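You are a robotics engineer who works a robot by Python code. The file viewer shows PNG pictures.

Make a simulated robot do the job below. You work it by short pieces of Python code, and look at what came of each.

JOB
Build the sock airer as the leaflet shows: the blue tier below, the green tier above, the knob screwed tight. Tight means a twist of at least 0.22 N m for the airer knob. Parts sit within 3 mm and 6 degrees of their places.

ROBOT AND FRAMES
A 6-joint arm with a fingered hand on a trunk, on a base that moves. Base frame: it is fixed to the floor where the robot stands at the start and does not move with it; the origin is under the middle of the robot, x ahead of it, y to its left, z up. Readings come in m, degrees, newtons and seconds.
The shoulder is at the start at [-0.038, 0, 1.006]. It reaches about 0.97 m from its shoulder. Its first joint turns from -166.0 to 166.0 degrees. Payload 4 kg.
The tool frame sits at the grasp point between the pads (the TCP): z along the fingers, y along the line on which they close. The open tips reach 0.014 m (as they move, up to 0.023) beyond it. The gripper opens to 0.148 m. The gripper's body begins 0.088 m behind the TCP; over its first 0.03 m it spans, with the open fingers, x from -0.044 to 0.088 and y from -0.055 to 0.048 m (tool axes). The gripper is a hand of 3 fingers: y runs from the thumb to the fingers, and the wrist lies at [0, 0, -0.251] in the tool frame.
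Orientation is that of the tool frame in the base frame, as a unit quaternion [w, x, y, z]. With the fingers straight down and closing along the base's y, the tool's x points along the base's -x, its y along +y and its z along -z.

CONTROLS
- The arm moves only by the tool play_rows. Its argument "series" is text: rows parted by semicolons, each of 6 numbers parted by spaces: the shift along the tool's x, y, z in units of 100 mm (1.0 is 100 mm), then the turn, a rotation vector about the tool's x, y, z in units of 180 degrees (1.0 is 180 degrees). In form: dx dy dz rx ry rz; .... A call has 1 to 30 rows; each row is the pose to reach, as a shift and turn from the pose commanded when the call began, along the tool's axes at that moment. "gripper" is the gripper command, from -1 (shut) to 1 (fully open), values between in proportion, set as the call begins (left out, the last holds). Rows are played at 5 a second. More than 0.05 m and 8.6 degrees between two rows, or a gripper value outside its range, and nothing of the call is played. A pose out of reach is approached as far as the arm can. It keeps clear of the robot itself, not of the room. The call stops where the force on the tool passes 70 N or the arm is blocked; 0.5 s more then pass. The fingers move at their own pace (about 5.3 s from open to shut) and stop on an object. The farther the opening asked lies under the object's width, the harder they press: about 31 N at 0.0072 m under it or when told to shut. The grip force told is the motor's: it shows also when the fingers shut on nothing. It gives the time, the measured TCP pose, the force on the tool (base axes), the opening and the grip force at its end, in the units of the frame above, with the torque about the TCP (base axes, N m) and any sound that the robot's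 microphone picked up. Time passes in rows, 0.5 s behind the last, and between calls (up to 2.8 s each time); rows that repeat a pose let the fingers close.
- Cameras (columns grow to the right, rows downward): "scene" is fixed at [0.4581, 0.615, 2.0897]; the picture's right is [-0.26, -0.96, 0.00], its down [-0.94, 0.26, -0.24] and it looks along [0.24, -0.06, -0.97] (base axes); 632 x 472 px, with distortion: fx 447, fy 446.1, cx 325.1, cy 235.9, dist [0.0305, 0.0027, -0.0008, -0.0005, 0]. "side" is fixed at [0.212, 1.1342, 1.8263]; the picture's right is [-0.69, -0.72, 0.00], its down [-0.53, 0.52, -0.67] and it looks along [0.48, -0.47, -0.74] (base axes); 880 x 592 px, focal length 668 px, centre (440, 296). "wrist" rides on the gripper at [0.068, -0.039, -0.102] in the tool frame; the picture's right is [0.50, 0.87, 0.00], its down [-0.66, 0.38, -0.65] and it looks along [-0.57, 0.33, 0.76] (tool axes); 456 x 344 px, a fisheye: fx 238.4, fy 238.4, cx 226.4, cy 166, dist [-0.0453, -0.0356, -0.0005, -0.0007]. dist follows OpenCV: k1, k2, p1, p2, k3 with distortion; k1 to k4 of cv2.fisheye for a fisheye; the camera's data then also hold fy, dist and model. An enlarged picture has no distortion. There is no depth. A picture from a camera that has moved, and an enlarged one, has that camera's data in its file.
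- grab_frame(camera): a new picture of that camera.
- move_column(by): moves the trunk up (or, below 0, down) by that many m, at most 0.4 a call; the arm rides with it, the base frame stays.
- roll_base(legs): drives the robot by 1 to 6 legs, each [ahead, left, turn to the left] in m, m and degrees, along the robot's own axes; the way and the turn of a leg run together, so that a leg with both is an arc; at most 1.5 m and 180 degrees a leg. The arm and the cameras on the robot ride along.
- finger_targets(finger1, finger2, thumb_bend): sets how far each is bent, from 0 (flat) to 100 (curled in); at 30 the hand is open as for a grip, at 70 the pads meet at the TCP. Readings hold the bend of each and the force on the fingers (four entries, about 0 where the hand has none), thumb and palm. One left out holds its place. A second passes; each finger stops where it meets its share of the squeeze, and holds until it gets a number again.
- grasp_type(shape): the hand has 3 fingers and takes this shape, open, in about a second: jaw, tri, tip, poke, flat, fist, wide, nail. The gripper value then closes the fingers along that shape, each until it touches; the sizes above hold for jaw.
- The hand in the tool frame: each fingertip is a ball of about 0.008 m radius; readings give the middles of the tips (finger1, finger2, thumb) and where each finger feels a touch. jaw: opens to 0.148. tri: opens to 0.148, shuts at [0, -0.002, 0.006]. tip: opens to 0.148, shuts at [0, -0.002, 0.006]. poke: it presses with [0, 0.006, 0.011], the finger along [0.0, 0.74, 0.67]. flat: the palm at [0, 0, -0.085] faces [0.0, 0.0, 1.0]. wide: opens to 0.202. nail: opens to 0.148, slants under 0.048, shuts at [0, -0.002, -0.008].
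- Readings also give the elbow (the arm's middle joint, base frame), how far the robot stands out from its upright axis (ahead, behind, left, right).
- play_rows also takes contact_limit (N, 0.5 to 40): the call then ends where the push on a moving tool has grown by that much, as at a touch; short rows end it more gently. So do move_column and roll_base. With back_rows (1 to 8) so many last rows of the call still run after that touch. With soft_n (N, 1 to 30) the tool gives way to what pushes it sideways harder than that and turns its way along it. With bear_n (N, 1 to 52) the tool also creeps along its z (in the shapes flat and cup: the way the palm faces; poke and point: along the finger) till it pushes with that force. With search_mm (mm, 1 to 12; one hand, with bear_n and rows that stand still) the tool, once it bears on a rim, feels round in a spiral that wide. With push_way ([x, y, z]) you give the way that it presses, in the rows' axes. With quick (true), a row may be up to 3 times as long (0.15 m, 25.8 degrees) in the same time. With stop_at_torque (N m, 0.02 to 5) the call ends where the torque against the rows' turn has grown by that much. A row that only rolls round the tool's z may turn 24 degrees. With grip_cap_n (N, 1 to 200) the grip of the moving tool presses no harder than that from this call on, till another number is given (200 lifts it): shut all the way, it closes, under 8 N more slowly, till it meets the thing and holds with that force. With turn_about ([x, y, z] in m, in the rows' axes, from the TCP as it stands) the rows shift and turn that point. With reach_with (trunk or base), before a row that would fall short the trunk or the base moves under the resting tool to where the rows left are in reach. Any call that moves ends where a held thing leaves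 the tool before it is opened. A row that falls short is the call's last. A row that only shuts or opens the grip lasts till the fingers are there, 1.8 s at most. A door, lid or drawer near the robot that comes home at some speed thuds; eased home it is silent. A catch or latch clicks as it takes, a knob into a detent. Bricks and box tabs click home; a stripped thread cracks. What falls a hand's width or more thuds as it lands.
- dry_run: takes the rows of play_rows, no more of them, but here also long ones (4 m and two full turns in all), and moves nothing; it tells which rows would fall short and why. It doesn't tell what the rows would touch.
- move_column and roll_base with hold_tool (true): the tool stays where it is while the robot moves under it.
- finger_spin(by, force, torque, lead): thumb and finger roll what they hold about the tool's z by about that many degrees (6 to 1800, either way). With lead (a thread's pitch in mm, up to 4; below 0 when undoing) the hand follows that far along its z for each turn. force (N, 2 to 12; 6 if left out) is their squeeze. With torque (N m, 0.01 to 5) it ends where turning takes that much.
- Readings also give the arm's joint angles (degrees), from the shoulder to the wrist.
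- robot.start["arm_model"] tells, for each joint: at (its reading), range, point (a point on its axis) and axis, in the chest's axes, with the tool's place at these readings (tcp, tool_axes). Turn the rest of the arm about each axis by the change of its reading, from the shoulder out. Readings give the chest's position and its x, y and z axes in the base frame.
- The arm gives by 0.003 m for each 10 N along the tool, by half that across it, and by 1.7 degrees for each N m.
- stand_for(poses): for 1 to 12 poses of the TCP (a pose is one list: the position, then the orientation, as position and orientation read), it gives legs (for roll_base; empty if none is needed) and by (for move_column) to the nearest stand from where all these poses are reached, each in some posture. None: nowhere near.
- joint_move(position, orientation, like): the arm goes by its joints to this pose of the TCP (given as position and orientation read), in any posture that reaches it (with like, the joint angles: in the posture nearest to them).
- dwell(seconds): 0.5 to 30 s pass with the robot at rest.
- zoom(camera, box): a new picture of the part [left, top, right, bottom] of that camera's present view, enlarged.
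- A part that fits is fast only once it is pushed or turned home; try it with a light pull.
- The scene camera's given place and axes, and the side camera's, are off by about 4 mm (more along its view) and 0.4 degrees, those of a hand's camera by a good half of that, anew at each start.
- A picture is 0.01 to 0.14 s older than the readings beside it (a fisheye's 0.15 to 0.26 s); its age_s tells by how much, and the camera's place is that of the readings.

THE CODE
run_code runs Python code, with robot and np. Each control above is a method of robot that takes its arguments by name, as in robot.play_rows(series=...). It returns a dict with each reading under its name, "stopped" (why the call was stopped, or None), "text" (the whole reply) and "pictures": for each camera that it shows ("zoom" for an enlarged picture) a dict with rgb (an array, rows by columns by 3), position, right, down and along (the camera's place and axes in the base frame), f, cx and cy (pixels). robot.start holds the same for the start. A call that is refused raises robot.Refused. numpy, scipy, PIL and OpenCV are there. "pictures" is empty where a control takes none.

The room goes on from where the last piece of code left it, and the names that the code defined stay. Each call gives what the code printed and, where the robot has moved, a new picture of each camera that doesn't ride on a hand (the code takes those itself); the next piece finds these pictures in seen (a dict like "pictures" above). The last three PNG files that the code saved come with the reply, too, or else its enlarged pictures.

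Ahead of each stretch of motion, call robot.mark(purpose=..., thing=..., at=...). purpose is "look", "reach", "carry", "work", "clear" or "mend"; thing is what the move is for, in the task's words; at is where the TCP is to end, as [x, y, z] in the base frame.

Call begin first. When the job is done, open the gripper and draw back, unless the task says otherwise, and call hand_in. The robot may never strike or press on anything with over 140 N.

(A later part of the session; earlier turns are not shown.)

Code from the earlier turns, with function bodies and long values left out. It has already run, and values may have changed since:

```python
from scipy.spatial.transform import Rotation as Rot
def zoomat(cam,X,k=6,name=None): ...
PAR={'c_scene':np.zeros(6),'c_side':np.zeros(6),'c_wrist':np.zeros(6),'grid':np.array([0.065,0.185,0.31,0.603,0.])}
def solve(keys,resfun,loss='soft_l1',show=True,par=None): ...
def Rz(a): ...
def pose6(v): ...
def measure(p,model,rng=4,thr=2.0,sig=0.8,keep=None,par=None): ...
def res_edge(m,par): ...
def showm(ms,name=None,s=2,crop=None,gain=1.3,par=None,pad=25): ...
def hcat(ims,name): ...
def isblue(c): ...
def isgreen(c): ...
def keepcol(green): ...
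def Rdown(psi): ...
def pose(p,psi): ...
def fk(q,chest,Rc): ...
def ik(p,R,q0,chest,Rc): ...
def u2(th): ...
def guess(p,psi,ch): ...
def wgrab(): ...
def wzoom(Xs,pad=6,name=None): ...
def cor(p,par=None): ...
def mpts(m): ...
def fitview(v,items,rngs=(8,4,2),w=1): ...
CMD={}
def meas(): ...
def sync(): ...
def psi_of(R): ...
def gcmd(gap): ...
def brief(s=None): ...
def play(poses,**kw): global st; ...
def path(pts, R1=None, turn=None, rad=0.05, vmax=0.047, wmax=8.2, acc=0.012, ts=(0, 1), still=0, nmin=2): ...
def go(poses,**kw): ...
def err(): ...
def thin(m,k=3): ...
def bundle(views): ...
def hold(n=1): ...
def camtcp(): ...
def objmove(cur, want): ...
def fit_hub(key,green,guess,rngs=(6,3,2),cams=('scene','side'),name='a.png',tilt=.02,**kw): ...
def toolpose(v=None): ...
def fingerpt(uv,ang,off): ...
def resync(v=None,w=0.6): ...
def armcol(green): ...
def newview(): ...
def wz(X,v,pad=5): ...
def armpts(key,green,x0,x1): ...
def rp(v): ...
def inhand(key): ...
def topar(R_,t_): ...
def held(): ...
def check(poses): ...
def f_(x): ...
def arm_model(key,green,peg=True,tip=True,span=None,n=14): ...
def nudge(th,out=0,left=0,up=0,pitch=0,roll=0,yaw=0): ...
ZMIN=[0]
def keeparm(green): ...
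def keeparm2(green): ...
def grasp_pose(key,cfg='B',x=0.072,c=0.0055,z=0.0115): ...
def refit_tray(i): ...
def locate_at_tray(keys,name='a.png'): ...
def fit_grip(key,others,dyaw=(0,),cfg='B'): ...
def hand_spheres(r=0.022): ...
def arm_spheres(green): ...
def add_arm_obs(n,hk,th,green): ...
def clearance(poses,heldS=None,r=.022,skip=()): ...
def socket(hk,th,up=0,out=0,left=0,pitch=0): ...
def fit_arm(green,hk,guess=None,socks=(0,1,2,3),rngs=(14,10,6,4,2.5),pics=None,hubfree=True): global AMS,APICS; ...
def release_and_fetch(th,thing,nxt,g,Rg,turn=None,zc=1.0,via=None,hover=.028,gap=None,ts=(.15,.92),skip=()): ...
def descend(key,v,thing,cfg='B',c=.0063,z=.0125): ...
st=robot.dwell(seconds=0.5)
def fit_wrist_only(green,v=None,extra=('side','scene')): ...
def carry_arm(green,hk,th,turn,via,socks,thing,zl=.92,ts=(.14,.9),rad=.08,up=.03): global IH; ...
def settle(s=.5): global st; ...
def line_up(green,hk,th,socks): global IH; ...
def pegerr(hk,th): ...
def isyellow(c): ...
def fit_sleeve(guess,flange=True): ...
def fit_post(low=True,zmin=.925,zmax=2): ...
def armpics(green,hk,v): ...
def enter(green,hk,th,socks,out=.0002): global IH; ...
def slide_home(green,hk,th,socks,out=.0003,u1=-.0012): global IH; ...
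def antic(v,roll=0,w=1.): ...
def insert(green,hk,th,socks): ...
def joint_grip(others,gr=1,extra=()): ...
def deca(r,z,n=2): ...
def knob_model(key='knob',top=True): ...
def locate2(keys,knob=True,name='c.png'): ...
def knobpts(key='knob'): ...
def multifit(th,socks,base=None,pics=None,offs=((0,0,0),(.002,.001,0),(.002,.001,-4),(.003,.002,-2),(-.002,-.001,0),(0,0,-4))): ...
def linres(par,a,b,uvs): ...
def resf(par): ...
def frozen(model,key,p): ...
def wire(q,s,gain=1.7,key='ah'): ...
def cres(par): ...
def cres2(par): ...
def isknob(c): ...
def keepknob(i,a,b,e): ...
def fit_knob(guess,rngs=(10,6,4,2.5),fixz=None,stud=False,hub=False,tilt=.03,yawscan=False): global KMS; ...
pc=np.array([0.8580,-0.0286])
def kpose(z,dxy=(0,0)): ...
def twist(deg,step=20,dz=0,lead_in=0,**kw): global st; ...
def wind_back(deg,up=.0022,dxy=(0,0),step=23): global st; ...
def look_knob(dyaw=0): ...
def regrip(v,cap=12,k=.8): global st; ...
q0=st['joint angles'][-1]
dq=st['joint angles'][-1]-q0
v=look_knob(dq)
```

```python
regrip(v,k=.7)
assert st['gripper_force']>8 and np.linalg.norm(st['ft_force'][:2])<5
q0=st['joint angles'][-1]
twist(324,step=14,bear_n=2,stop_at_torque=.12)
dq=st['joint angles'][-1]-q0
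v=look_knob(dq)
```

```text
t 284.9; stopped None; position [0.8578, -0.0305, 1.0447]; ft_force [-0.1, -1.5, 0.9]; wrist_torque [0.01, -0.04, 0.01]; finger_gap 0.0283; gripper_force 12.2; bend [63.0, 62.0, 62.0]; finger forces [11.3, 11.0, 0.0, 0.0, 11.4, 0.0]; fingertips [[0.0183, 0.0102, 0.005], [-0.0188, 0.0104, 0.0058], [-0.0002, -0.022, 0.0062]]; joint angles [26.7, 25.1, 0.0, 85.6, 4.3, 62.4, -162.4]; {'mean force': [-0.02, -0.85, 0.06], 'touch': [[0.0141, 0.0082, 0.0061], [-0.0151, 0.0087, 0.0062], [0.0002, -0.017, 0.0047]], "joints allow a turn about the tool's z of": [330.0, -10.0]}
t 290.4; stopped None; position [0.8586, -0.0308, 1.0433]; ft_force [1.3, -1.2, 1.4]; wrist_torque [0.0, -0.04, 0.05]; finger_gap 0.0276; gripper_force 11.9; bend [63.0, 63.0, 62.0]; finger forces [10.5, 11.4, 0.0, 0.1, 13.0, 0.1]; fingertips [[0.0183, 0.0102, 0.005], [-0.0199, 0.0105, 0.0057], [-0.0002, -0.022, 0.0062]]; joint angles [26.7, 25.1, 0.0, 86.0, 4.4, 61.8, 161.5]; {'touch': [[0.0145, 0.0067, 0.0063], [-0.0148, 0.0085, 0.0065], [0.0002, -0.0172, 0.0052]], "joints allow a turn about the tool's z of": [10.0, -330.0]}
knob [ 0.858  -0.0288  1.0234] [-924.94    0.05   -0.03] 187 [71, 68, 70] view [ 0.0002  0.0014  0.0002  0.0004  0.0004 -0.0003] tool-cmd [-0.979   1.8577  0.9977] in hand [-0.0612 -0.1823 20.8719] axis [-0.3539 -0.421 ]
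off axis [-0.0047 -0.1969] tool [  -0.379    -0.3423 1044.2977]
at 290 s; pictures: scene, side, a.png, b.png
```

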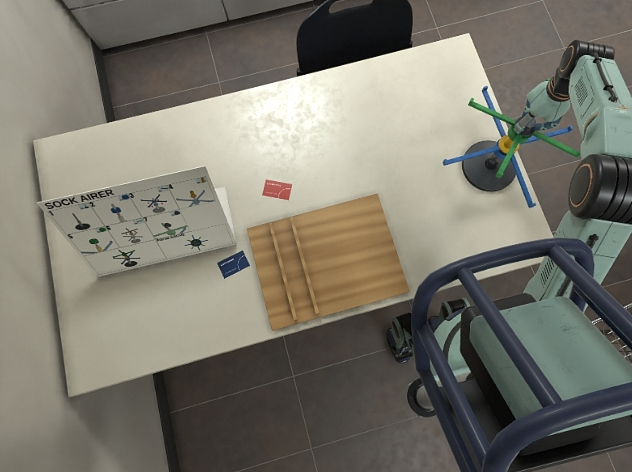

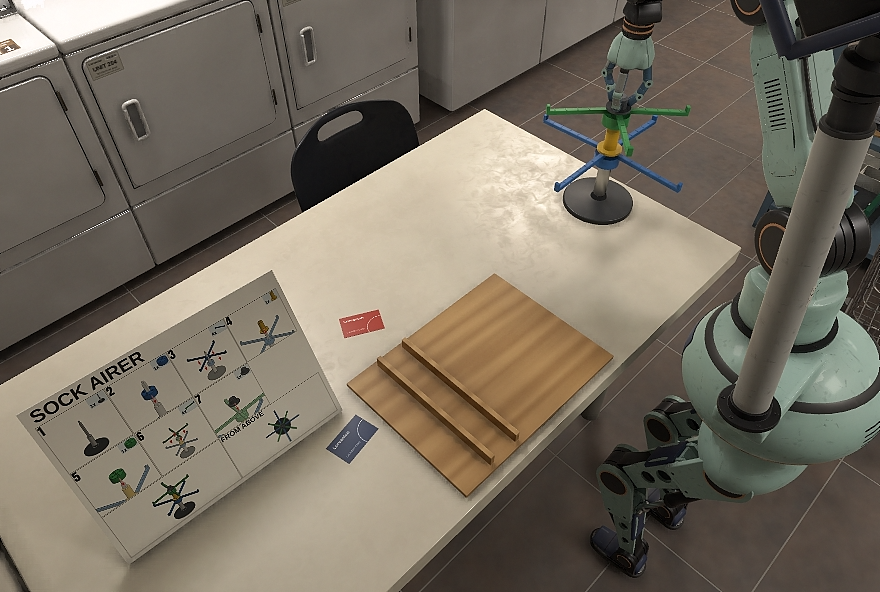

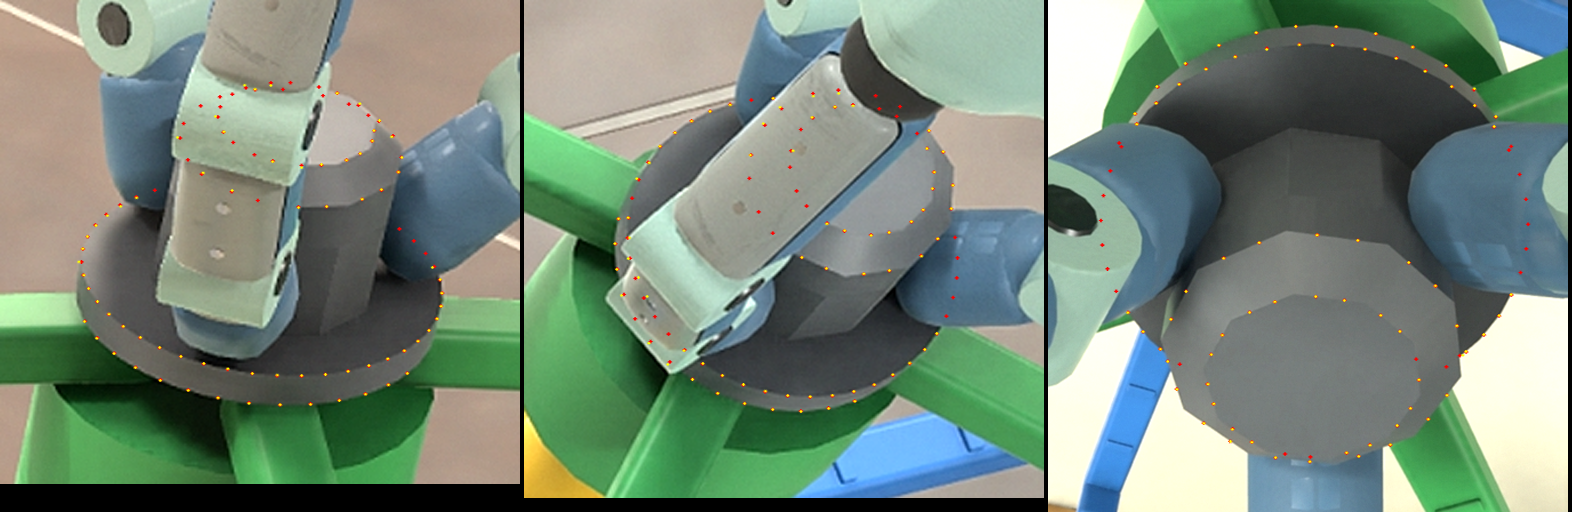

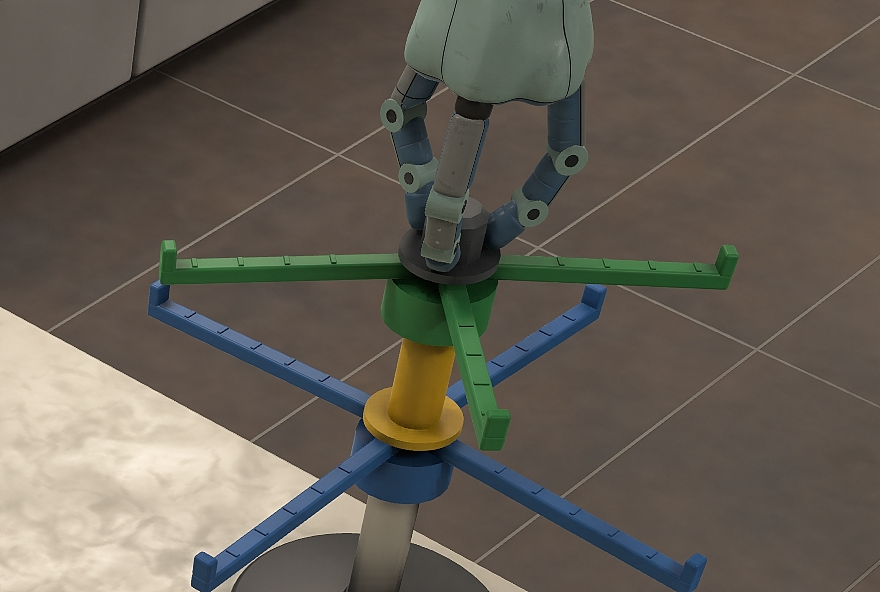

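```python
wind_back(324,up=.0025)
v=look_knob(0)
regrip(v,cap=20,k=.7)
assert st['gripper_force']>10 and np.linalg.norm(st['ft_force'][:2])<5
q0=st['joint angles'][-1]
twist(232,step=8.1,bear_n=3,stop_at_torque=.14)
dq=st['joint angles'][-1]-q0;print(dq)
v=look_knob(dq)
```

```text
t 294.9; stopped None; position [0.8565, -0.0308, 1.0455]; ft_force [-0.5, -0.2, 0.6]; wrist_torque [0.0, 0.01, 0.0]; finger_gap 0.0438; gripper_force 0.1; bend [58.0, 58.0, 59.0]; finger forces [0.0, 0.0, 0.0, 0.0, 0.0, 0.1]; fingertips [[0.0257, 0.0144, 0.0058], [-0.0269, 0.0147, 0.006], [0.0007, -0.03, 0.0061]]; joint angles [26.7, 25.0, 0.0, 85.8, 4.1, 62.3, -162.4]; {"joints allow a turn about the tool's z of": [330.0, -10.0]}
knob [ 0.858  -0.0288  1.0234] [-924.45   -0.01    0.01] 202 [69, 68, 74] view [ 0.0015  0.0005 -0.0002 -0.0001 -0.0003 -0.0002] tool-cmd [1.1559 1.7566 0.6048] in hand [-0.2552 -0.0594 22.6558] axis [-0.3339  0.0235]
off axis [-0.0339 -0.2151] tool [  -0.3441   -0.4434 1046.1048]
t 297.1; stopped None; position [0.8568, -0.0309, 1.0451]; ft_force [-0.6, -0.2, -0.6]; wrist_torque [0.01, 0.01, 0.04]; finger_gap 0.0308; gripper_force 13.9; bend [64.0, 63.0, 62.0]; finger forces [11.5, 12.1, 0.1, 0.0, 11.0, 0.0]; fingertips [[0.0173, 0.0111, 0.0048], [-0.0187, 0.0109, 0.0047], [0.0005, -0.0226, 0.0047]]; joint angles [26.7, 25.1, 0.0, 85.7, 4.2, 62.3, -162.2]; {'mean force': [-0.02, 0.12, -0.05], 'touch': [[0.0127, 0.0093, 0.0045], [-0.0146, 0.0082, 0.0048], [0.0, -0.0168, 0.0058]], "joints allow a turn about the tool's z of": [330.0, -10.0]}
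t 303.6; stopped None; position [0.8602, -0.0314, 1.0429]; ft_force [4.6, 1.4, 3.7]; wrist_torque [-0.02, 0.02, 0.04]; finger_gap 0.0312; gripper_force 19.7; bend [64.0, 63.0, 62.0]; finger forces [17.9, 18.9, 0.0, 0.1, 20.1, 0.0]; fingertips [[0.0171, 0.0109, 0.0051], [-0.0183, 0.01, 0.0047], [0.0005, -0.0226, 0.0047]]; joint angles [26.7, 25.4, 0.0, 85.7, 4.5, 61.9, 69.8]; {'touch': [[0.0129, 0.0086, 0.0052], [-0.0144, 0.0077, 0.0052], [-0.0004, -0.0168, 0.0047]], "joints allow a turn about the tool's z of": [100.0, -240.0]}
232.0
knob [ 0.858  -0.0289  1.0226] [-1158.39     0.07    -0.02] 202 [72, 69, 68] view [-0.0002  0.0024 -0.0019 -0.0036  0.0053 -0.0002] tool-cmd [-1.9804  2.5217  0.9175] in hand [-0.3393  0.0599 21.2364] axis [ 0.2564 -0.0665]
off axis [-0.0213 -0.25  ] tool [   0.2196   -0.2783 1043.8175]
at 304 s; pictures: scene, side, a.png, b.png
```

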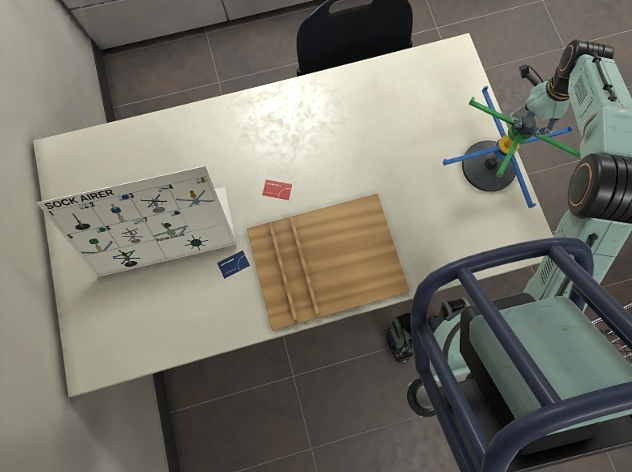

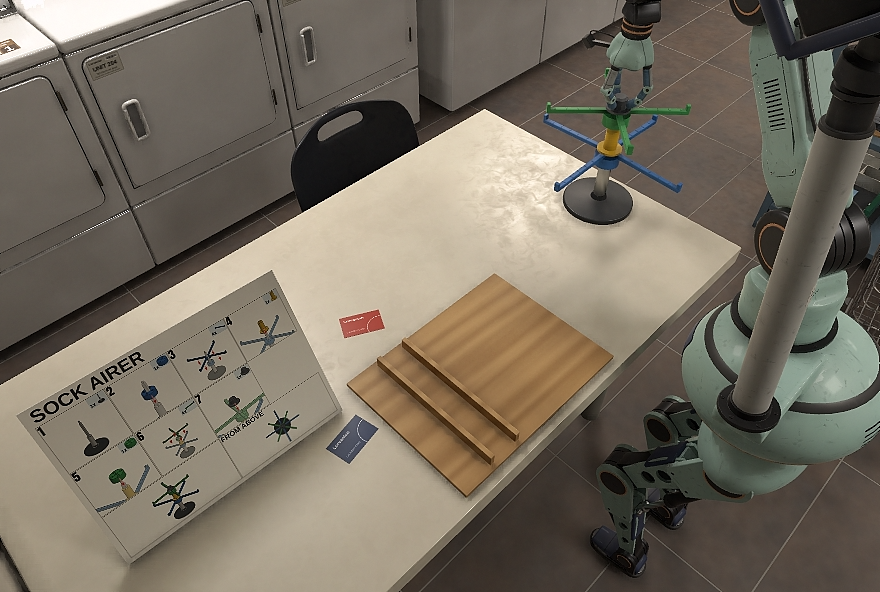

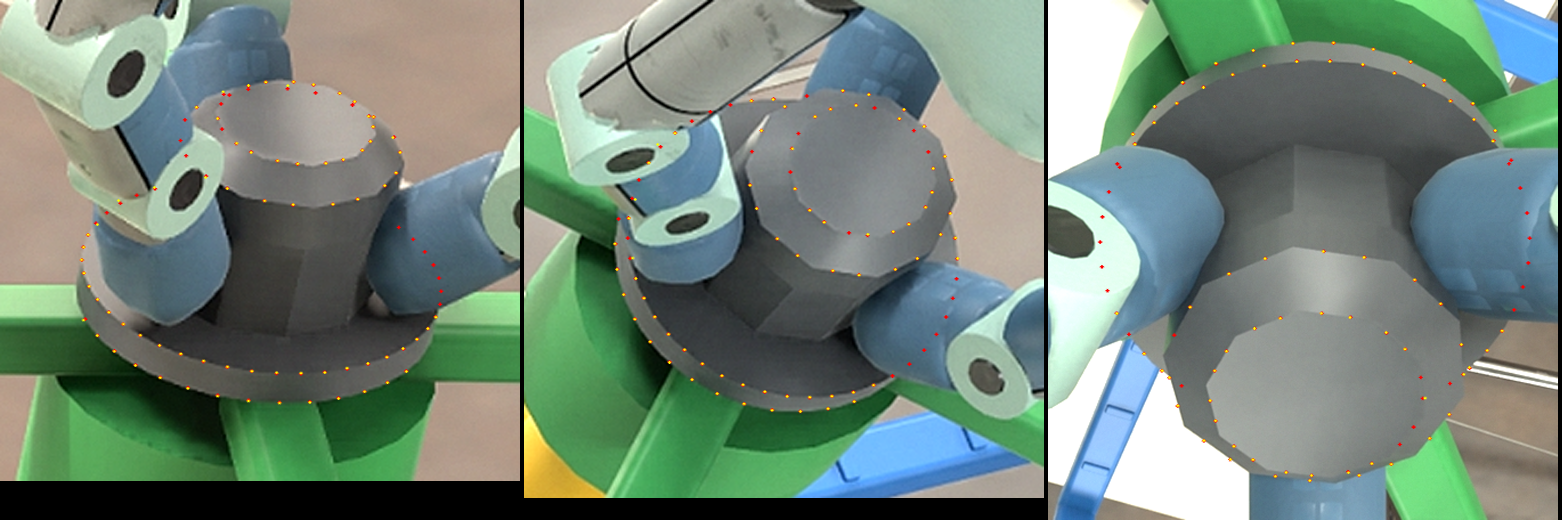

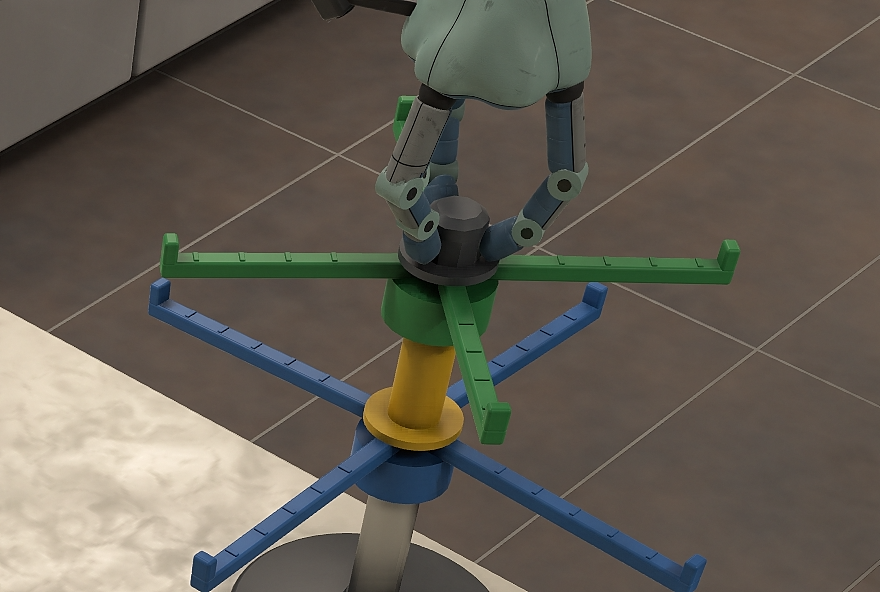

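```python
def tighten(deg,step=4,dxy=(0,0),**kw):
    global st
    n=int(np.ceil(deg/step));s=CMD['R'].T@np.array([dxy[0],dxy[1],0])*10
    rows=[[*(s*min(1,k/3)),0,0,deg/180*k/n] for k in range(1,n+1)]
    st=robot.play_rows(series='; '.join(' '.join(f'{x:.5f}' for x in r) for r in rows),**kw);sync();brief();return st
q0=st['joint angles'][-1]
tighten(94,dxy=(.0006,.0002),bear_n=3,stop_at_torque=.26)
dq=st['joint angles'][-1]-q0;print(dq)
v=look_knob(dq)
```

```text
t 308.8; stopped None; position [0.858, -0.0306, 1.0444]; ft_force [-1.0, -3.2, 2.7]; wrist_torque [0.03, 0.03, 0.02]; finger_gap 0.0309; gripper_force 20.4; bend [64.0, 63.0, 62.0]; finger forces [19.0, 18.6, 0.0, 0.0, 18.8, 0.0]; fingertips [[0.0178, 0.0102, 0.0054], [-0.0192, 0.0111, 0.0054], [-0.0005, -0.0209, 0.0047]]; joint angles [26.7, 25.4, 0.0, 85.6, 4.4, 62.1, 163.7]; {'touch': [[0.0129, 0.0085, 0.0048], [-0.0149, 0.0085, 0.0046], [-0.0004, -0.0173, 0.0054]], "joints allow a turn about the tool's z of": [0.0, -330.0]}
93.89999999999999
knob [ 0.858  -0.0289  1.0223] [-1251.89     0.01    -0.02] 184 [72, 58, 67] view [ 0.0008  0.0012 -0.0011  0.0001 -0.0005 -0.0002] tool-cmd [-0.025   1.1453 -0.7725] in hand [-0.3676  0.1751 21.386 ] axis [-0.498  -0.1738]
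off axis [-0.0069 -0.2857] tool [  -0.025    -0.8547 1043.6275]
at 309 s; pictures: scene, side, a.png, b.png
```

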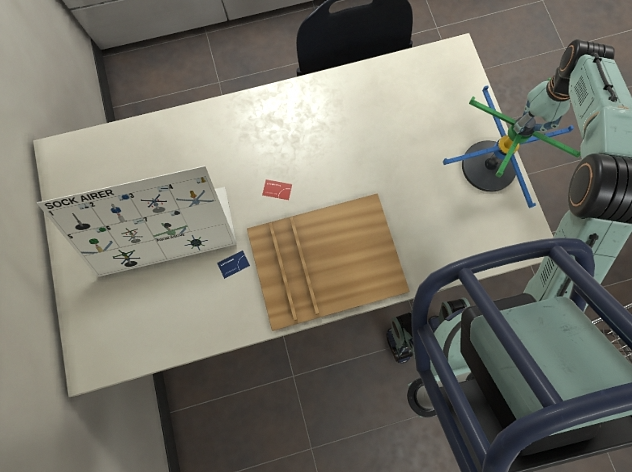

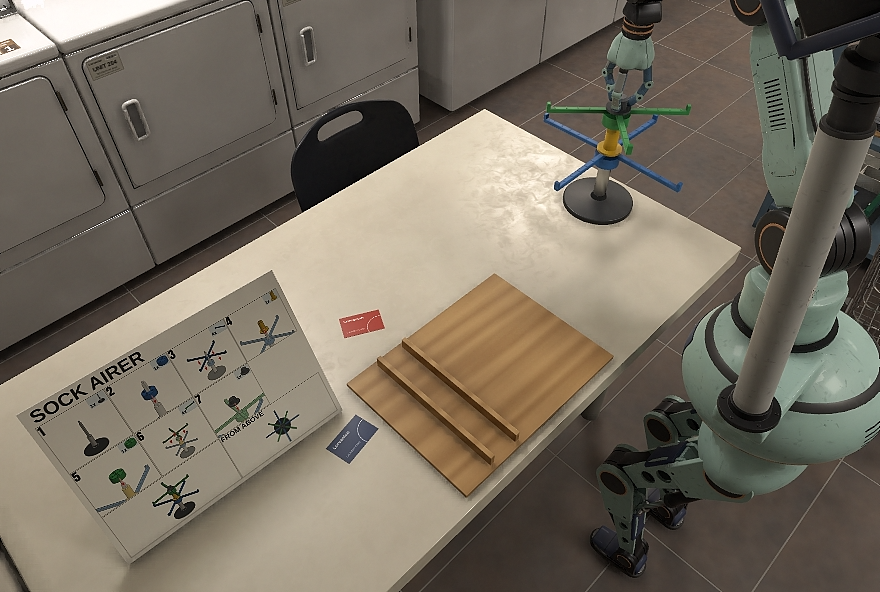

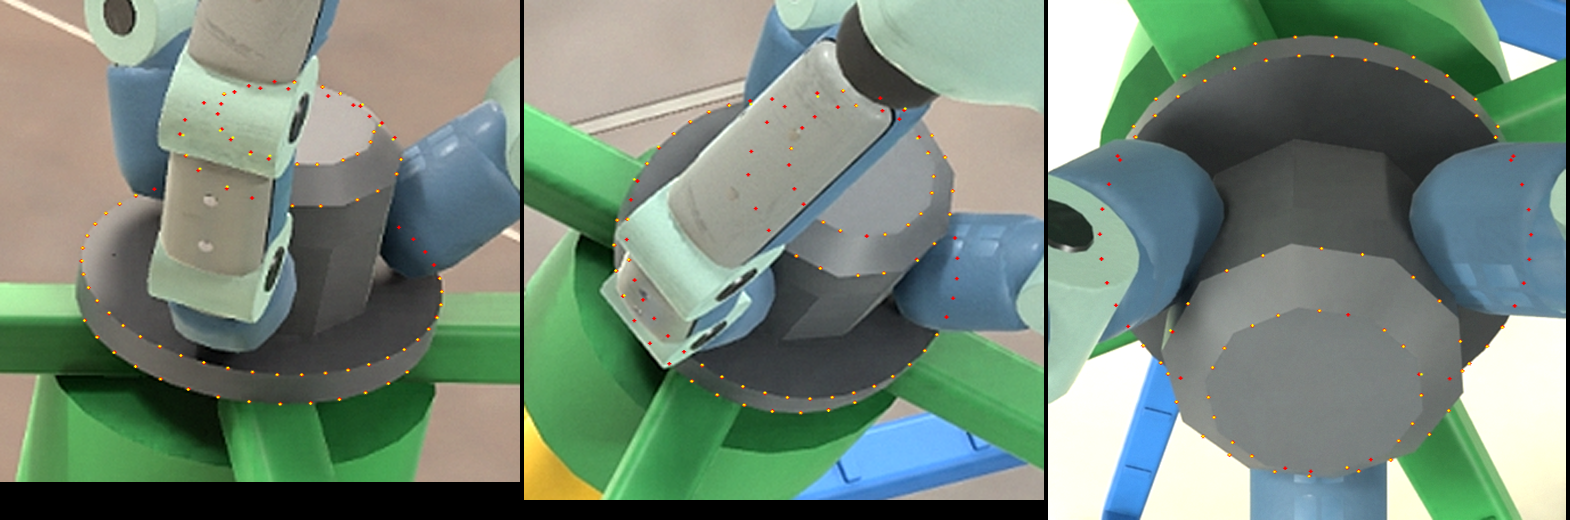

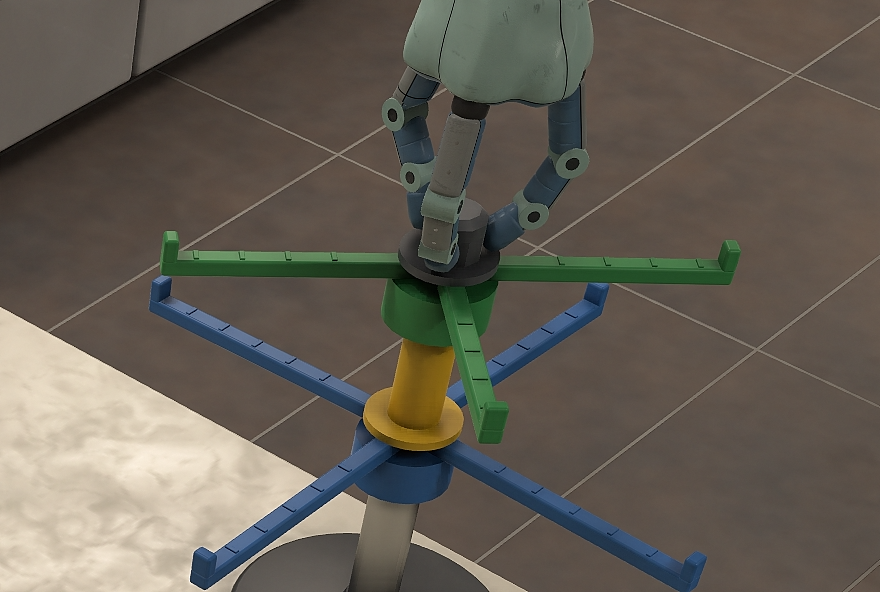

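```python
wind_back(216,up=.0022)
v=look_knob(0)
regrip(v,cap=20,k=.7)
assert st['gripper_force']>10 and np.linalg.norm(st['ft_force'][:2])<5
q0=st['joint angles'][-1]
tighten(120,bear_n=3,stop_at_torque=.28)
dq=st['joint angles'][-1]-q0;print(dq)
v=look_knob(dq)
```

```text
t 312.6; stopped None; position [0.8567, -0.0302, 1.0434]; ft_force [-0.3, -0.3, -0.1]; wrist_torque [-0.01, -0.03, -0.01]; finger_gap 0.0459; gripper_force 0.2; bend [58.0, 58.0, 58.0]; finger forces [0.1, 0.0, 0.1, 0.1, 0.1, 0.0]; fingertips [[0.0252, 0.0147, 0.0059], [-0.0255, 0.015, 0.0061], [0.0002, -0.0306, 0.0057]]; joint angles [26.7, 25.3, 0.0, 85.6, 4.2, 62.3, -52.3]; {"joints allow a turn about the tool's z of": [220.0, -120.0]}
knob [ 0.8579 -0.0288  1.0223] [-1251.95    -0.03     0.02] 197 [73, 70, 72] view [ 0.0004  0.0003 -0.0003  0.0001  0.0001  0.0005] tool-cmd [0.3701 0.4071 0.7814] in hand [ 0.4427  1.0803 21.8861] axis [0.2203 0.2816]
off axis [-0.067  -0.2406] tool [  -0.9299   -1.1929 1044.1814]
t 314.6; stopped None; position [0.8583, -0.03, 1.0431]; ft_force [0.6, 0.2, -0.2]; wrist_torque [0.0, 0.0, 0.01]; finger_gap 0.0286; gripper_force 13.7; bend [63.0, 63.0, 62.0]; finger forces [13.2, 13.0, 0.1, 0.0, 13.0, 0.0]; fingertips [[0.019, 0.0103, 0.006], [-0.018, 0.0095, 0.0064], [-0.0003, -0.0221, 0.0051]]; joint angles [26.6, 25.5, 0.0, 85.4, 4.2, 62.4, -52.2]; {'mean force': [0.09, 0.51, 0.12], 'touch': [[0.0149, 0.0079, 0.005], [-0.014, 0.0085, 0.006], [-0.0004, -0.0162, 0.0051]], "joints allow a turn about the tool's z of": [220.0, -120.0]}
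t 321.1; stopped None; position [0.8572, -0.0304, 1.0424]; ft_force [-1.2, -0.2, 3.3]; wrist_torque [0.0, 0.03, 0.04]; finger_gap 0.0285; gripper_force 20.3; bend [63.0, 63.0, 62.0]; finger forces [17.7, 19.5, 0.1, 0.0, 19.8, 0.0]; fingertips [[0.0196, 0.0107, 0.0055], [-0.018, 0.0095, 0.0064], [-0.0002, -0.0208, 0.0048]]; joint angles [26.6, 25.4, 0.0, 85.7, 4.1, 62.0, 67.8]; {'touch': [[0.0149, 0.0075, 0.005], [-0.014, 0.0078, 0.0064], [-0.0005, -0.0155, 0.0048]], "joints allow a turn about the tool's z of": [100.0, -240.0]}
120.0
knob [ 0.8579 -0.0288  1.0219] [-1370.92     0.04     0.12] 201 [73, 74, 70] view [-0.0015  0.0005 -0.0003  0.     -0.0006 -0.0004] tool-cmd [-0.261   1.9845  0.6012] in hand [ 0.9488  0.3753 21.13  ] axis [ 0.2947 -0.1732]
off axis [-0.086  -0.2249] tool [  -1.061     0.1845 1043.0012]
at 321 s; pictures: scene, side, a.png, b.png
```

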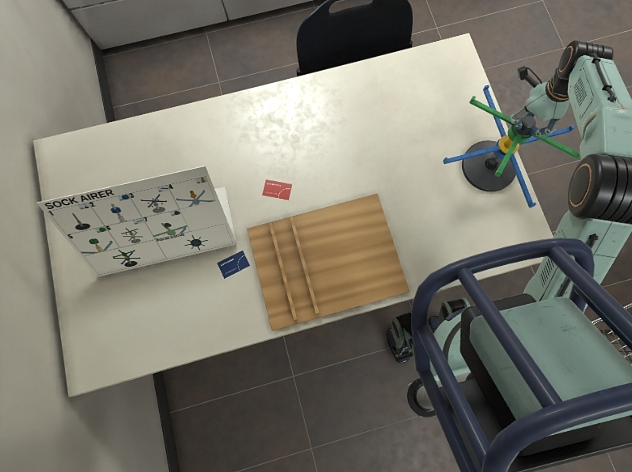

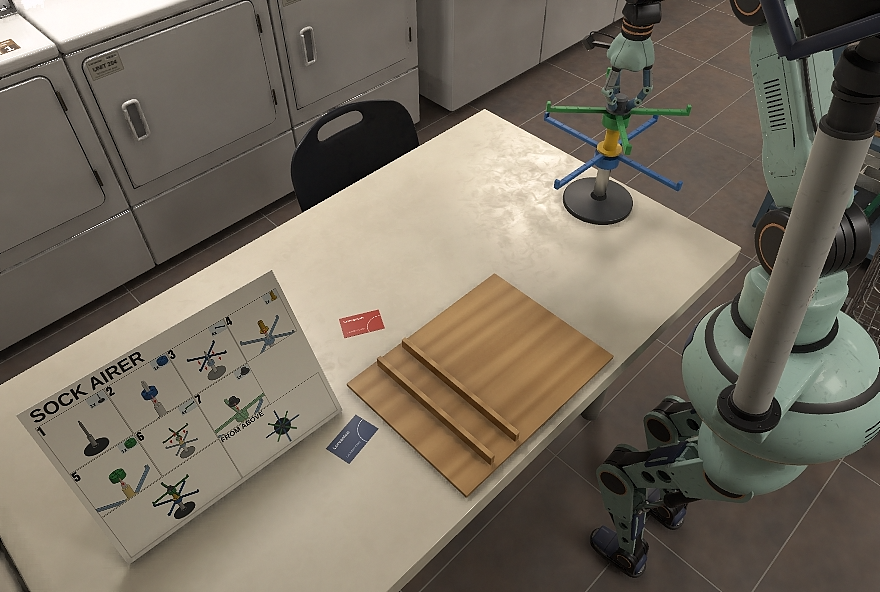

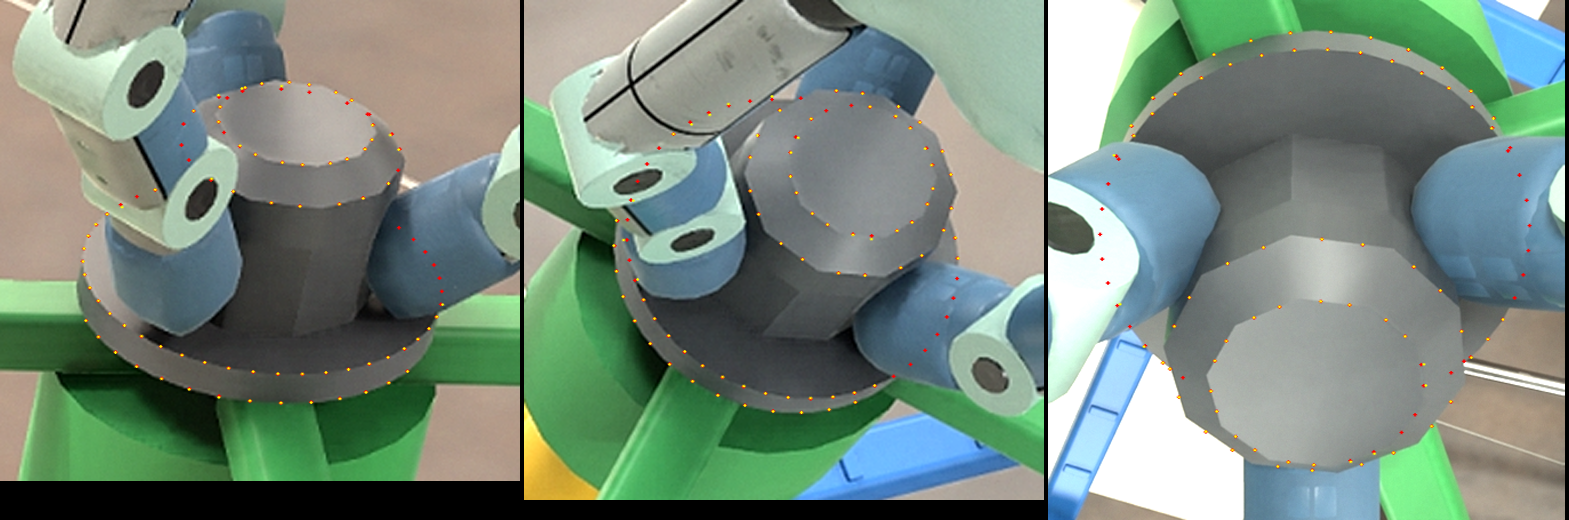

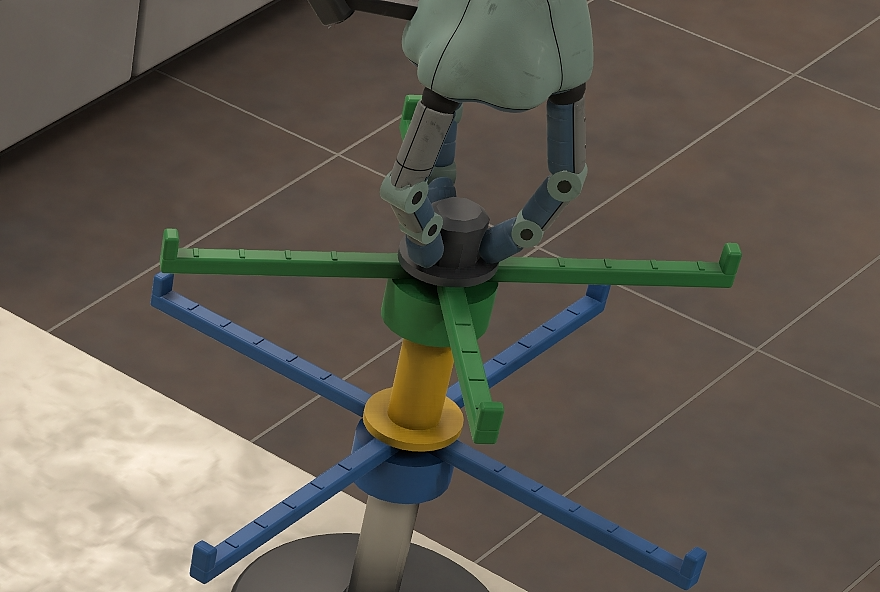

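```python
q0=st['joint angles'][-1]
tighten(96,step=3.3,bear_n=3,stop_at_torque=.26)
dq=st['joint angles'][-1]-q0;print(dq)
v=look_knob(dq)
```

```text
t 328.6; stopped stopped in row 24: the torque grew by the amount asked; the commanded pose is now the measured one; position [0.8574, -0.0299, 1.0423]; ft_force [-0.1, 0.7, 0.0]; wrist_torque [-0.01, -0.05, 0.27]; finger_gap 0.0284; gripper_force 19.8; bend [63.0, 63.0, 62.0]; finger forces [19.0, 18.8, 0.1, 0.0, 20.2, 0.1]; fingertips [[0.0196, 0.0107, 0.0055], [-0.018, 0.0095, 0.0064], [-0.0002, -0.0208, 0.0048]]; joint angles [26.5, 25.3, 0.0, 85.9, 4.3, 61.9, 140.9]; {'touch': [[0.0152, 0.008, 0.0051], [-0.0137, 0.0078, 0.0064], [0.0005, -0.017, 0.0051]], "joints allow a turn about the tool's z of": [30.0, -310.0], 'stopped in row 24': 'the torque grew by the amount asked; the commanded pose is now the measured one'}
73.10000000000001
knob [ 0.858  -0.0288  1.0217] [-1441.7      0.      -0.05] 174 [71, 56, 63] view [ 0.0016  0.0025  0.0006  0.0004 -0.     -0.0003] tool-cmd [0.4936 2.1005 0.6393] in hand [ 1.096   0.2146 21.2728] axis [-0.1794 -0.3274]
off axis [ 0.0133 -0.2266] tool [  -0.1064    0.8005 1042.9393]
at 329 s; pictures: scene, side, a.png, b.png
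```

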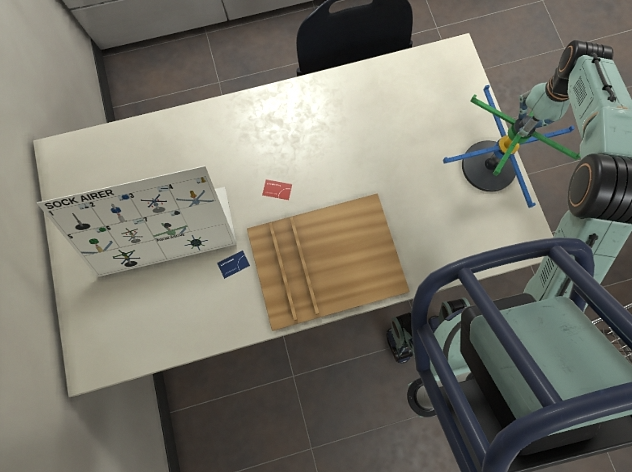

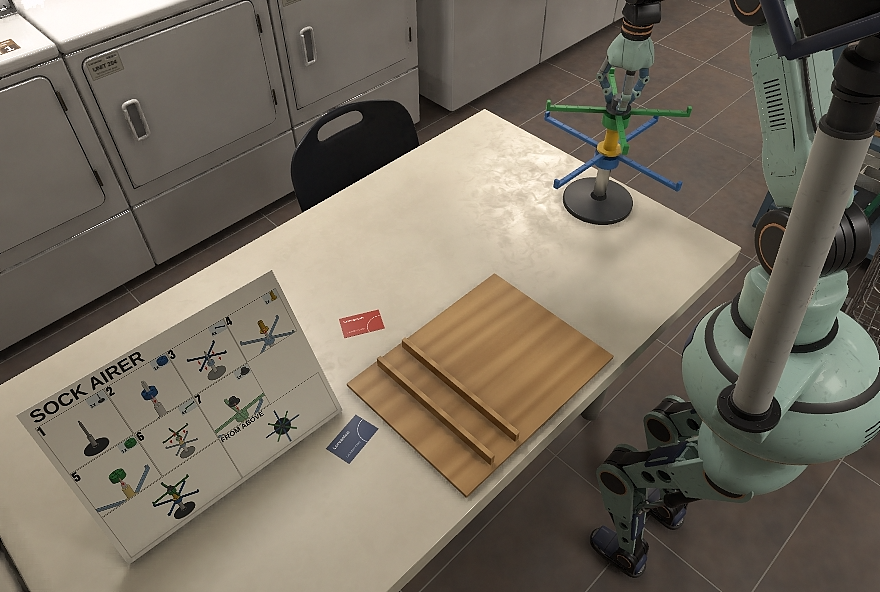

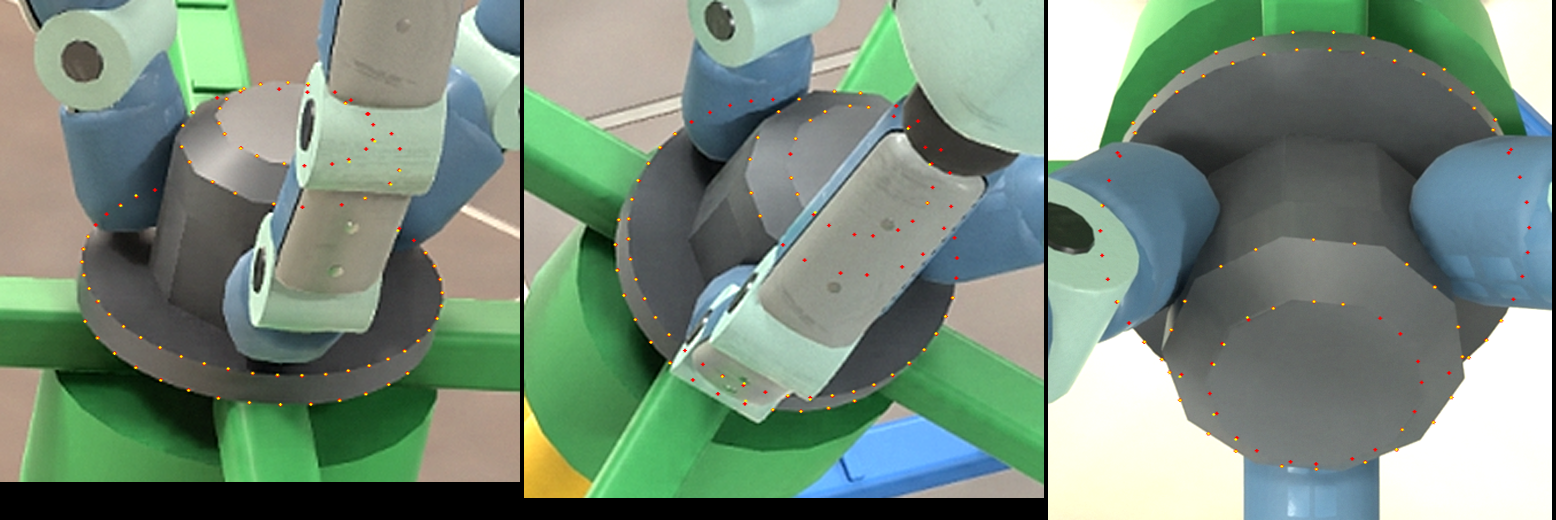

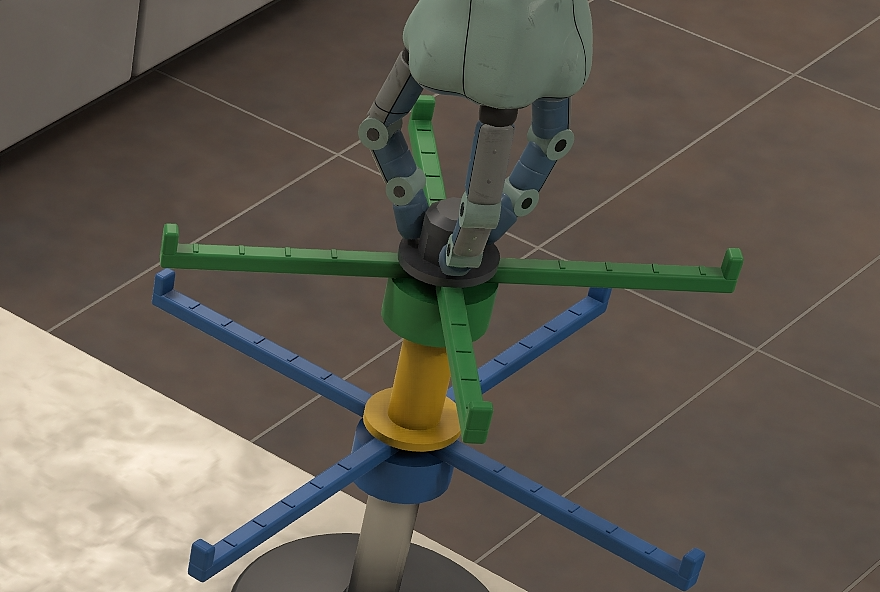

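```python
def survey(name='a.png',guess=None):
    out={};ims=[]
    for hk,gr,ths in(('hg',1,(45,135,-135,-45)),('hb',0,(0,90,180,-90))):
        for th in ths:
            L=.135 if gr else .17;s=socket(hk,th);ZMIN[0]=s[2]-.002
            z0=(1.0117 if gr else PAR['hb'][2]-.0003);mid=np.r_[pc,z0]+u2(th)*(.02+L/2)
            ps=[zoomat(c,mid,6) for c in('side','scene')];best=None
            for dy in(0,-2,-4):
                g0=np.r_[np.r_[pc+[0,-.0002],z0]+.02*u2(th+dy/2),np.radians(th+dy),0,0];PAR['ax']=g0.copy()
                for rng in(8,5,3,2):
                    ms=[measure(q,frozen(arm_model('ax',gr,peg=False),'ax',q),rng,keep=keeparm(gr)) for q in ps]
                    r=solve(['ax'],lambda par:[res_edge(m,par) for m in ms]+[(par['ax']-g0)/[.001,.001,.0005,.05,.02,.02]],show=False,loss='cauchy')
                sc=(np.abs(r.fun)<1).sum()
                if best is None or sc>best[0]: best=(sc,PAR['ax'].copy(),ms)
            sc,PAR['ax'],ms=best;a=PAR['ax'];B=Rz(np.radians(th));e=B.T@(a[:3]-np.r_[pc+[0,-.0002],0])*1000
            rv=np.degrees(Rot.from_matrix(B.T@pose6(a)[0]).as_rotvec());out[hk,th]=a.copy()
            print(hk,th,'r,left,z',e.round(2),'roll,pitch,yaw',rv.round(2),sc,[len(m['idx']) for m in ms]);ims.append(showm([ms[0]],None,400,True,gain=1.5))
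    hcat(ims[:4],'a.png');hcat(ims[4:],'b.png');return out
SV=survey()
zoomat('side',[*pc,.99],9,'c.png');print(np.degrees(PAR['post'][3]),np.degrees(PAR['hb'][3]),np.degrees(PAR['hg'][3]),PAR['hubdim'],PAR['postdim'])
```

```text
hg 45 r,left,z [  19.68   -1.6  1011.82] roll,pitch,yaw [-0.19 -0.05 -3.56] 66 [28, 40]
hg 135 r,left,z [  19.77   -1.63 1011.68] roll,pitch,yaw [-0.74 -0.08 -3.6 ] 58 [23, 30]
hg -135 r,left,z [  19.59   -1.79 1011.83] roll,pitch,yaw [-0.2   0.08 -3.55] 62 [37, 35]
hg -45 r,left,z [  20.3    -1.46 1011.5 ] roll,pitch,yaw [ 0.05  0.2  -3.44] 28 [24, 3]
hb 0 r,left,z [ 19.66  -0.22 906.2 ] roll,pitch,yaw [-0.08  0.1  -0.69] 57 [39, 34]
hb 90 r,left,z [ 19.94  -0.34 905.62] roll,pitch,yaw [-0.53 -0.   -0.85] 68 [32, 33]
hb 180 r,left,z [ 19.77  -0.22 905.78] roll,pitch,yaw [ 0.14 -0.08 -1.02] 61 [38, 37]
hb -90 r,left,z [ 19.62   0.13 905.38] roll,pitch,yaw [ 0.69 -0.07 -0.83] 59 [25, 30]
0.5009258457541165 0.4066317556230353 -44.68805377630846 [0.0294 0.0126 0.0105 0.0195 0.0085] [0.0121 0.008  0.0051 0.0037 0.025  0.1316 0.0149 0.0029]
at 329 s; pictures: a.png, b.png, c.png
```

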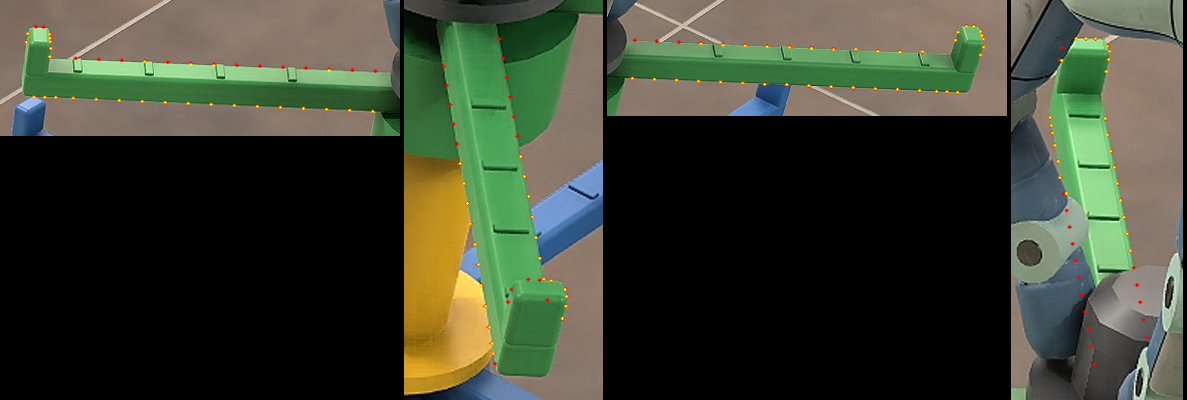

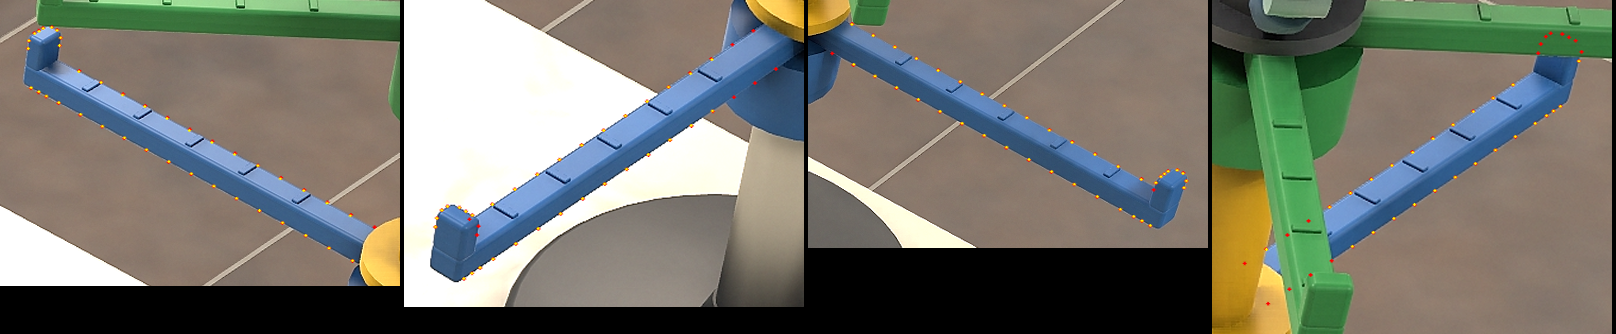

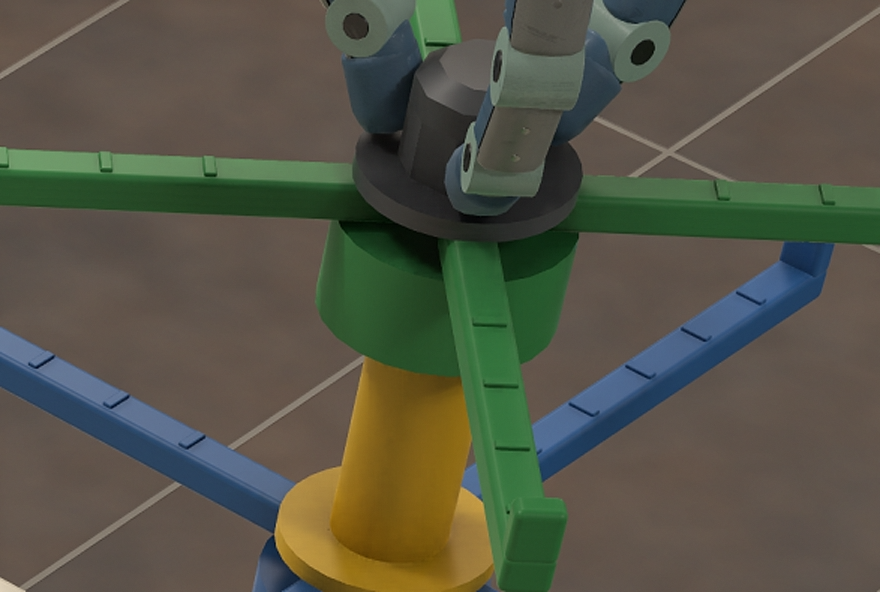

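```python
q0=st['joint angles'][-1]
tighten(24,step=2,stop_at_torque=.11)
dq=st['joint angles'][-1]-q0;print(dq)
v=look_knob(dq)
SV=survey()
```

```text
t 329.8; stopped stopped in row 3: the torque grew by the amount asked; the commanded pose is now the measured one; position [0.8581, -0.0312, 1.0408]; ft_force [0.7, 0.4, 0.5]; wrist_torque [0.0, 0.01, 0.29]; finger_gap 0.0284; gripper_force 19.8; bend [63.0, 63.0, 62.0]; finger forces [19.1, 19.2, 0.0, 0.0, 19.9, 0.0]; fingertips [[0.0196, 0.0107, 0.0055], [-0.018, 0.0095, 0.0064], [-0.0002, -0.0208, 0.0048]]; joint angles [26.6, 25.3, 0.0, 86.0, 4.4, 61.8, 144.4]; {'touch': [[0.0154, 0.0074, 0.0049], [-0.014, 0.0071, 0.0059], [0.0001, -0.0178, 0.005]], "joints allow a turn about the tool's z of": [20.0, -310.0], 'stopped in row 3': 'the torque grew by the amount asked; the commanded pose is now the measured one'}
3.5
knob [ 0.858  -0.0289  1.0216] [-1444.63     0.02    -0.03] 173 [70, 53, 65] view [-0.0006  0.0001 -0.      0.0002  0.0002  0.0002] tool-cmd [-0.1123  3.388   1.9974] in hand [ 1.1456  0.2739 21.156 ] axis [-0.2692 -0.4639]
off axis [ 0.0249 -0.2571] tool [  -0.0123    0.788  1042.7974]
hg 45 r,left,z [  19.67   -1.61 1011.83] roll,pitch,yaw [-0.17 -0.01 -3.64] 65 [28, 40]
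hg 135 r,left,z [  20.2    -1.67 1011.65] roll,pitch,yaw [-0.71 -0.09 -3.72] 58 [24, 30]
hg -135 r,left,z [  19.62   -1.85 1011.88] roll,pitch,yaw [-0.2   0.12 -3.59] 64 [37, 35]
hg -45 r,left,z [  20.01   -1.36 1011.57] roll,pitch,yaw [ 0.1   0.14 -3.55] 25 [20, 3]
hb 0 r,left,z [ 19.6   -0.24 906.17] roll,pitch,yaw [-0.15  0.05 -0.67] 59 [39, 34]
hb 90 r,left,z [ 19.93  -0.33 905.57] roll,pitch,yaw [-0.43 -0.01 -0.87] 68 [32, 33]
hb 180 r,left,z [ 19.66  -0.43 906.19] roll,pitch,yaw [ 0.1   0.11 -0.95] 63 [38, 37]
hb -90 r,left,z [ 19.64   0.12 905.38] roll,pitch,yaw [ 0.67 -0.08 -0.83] 60 [25, 30]
at 330 s; pictures: scene, side, a.png, b.png
```

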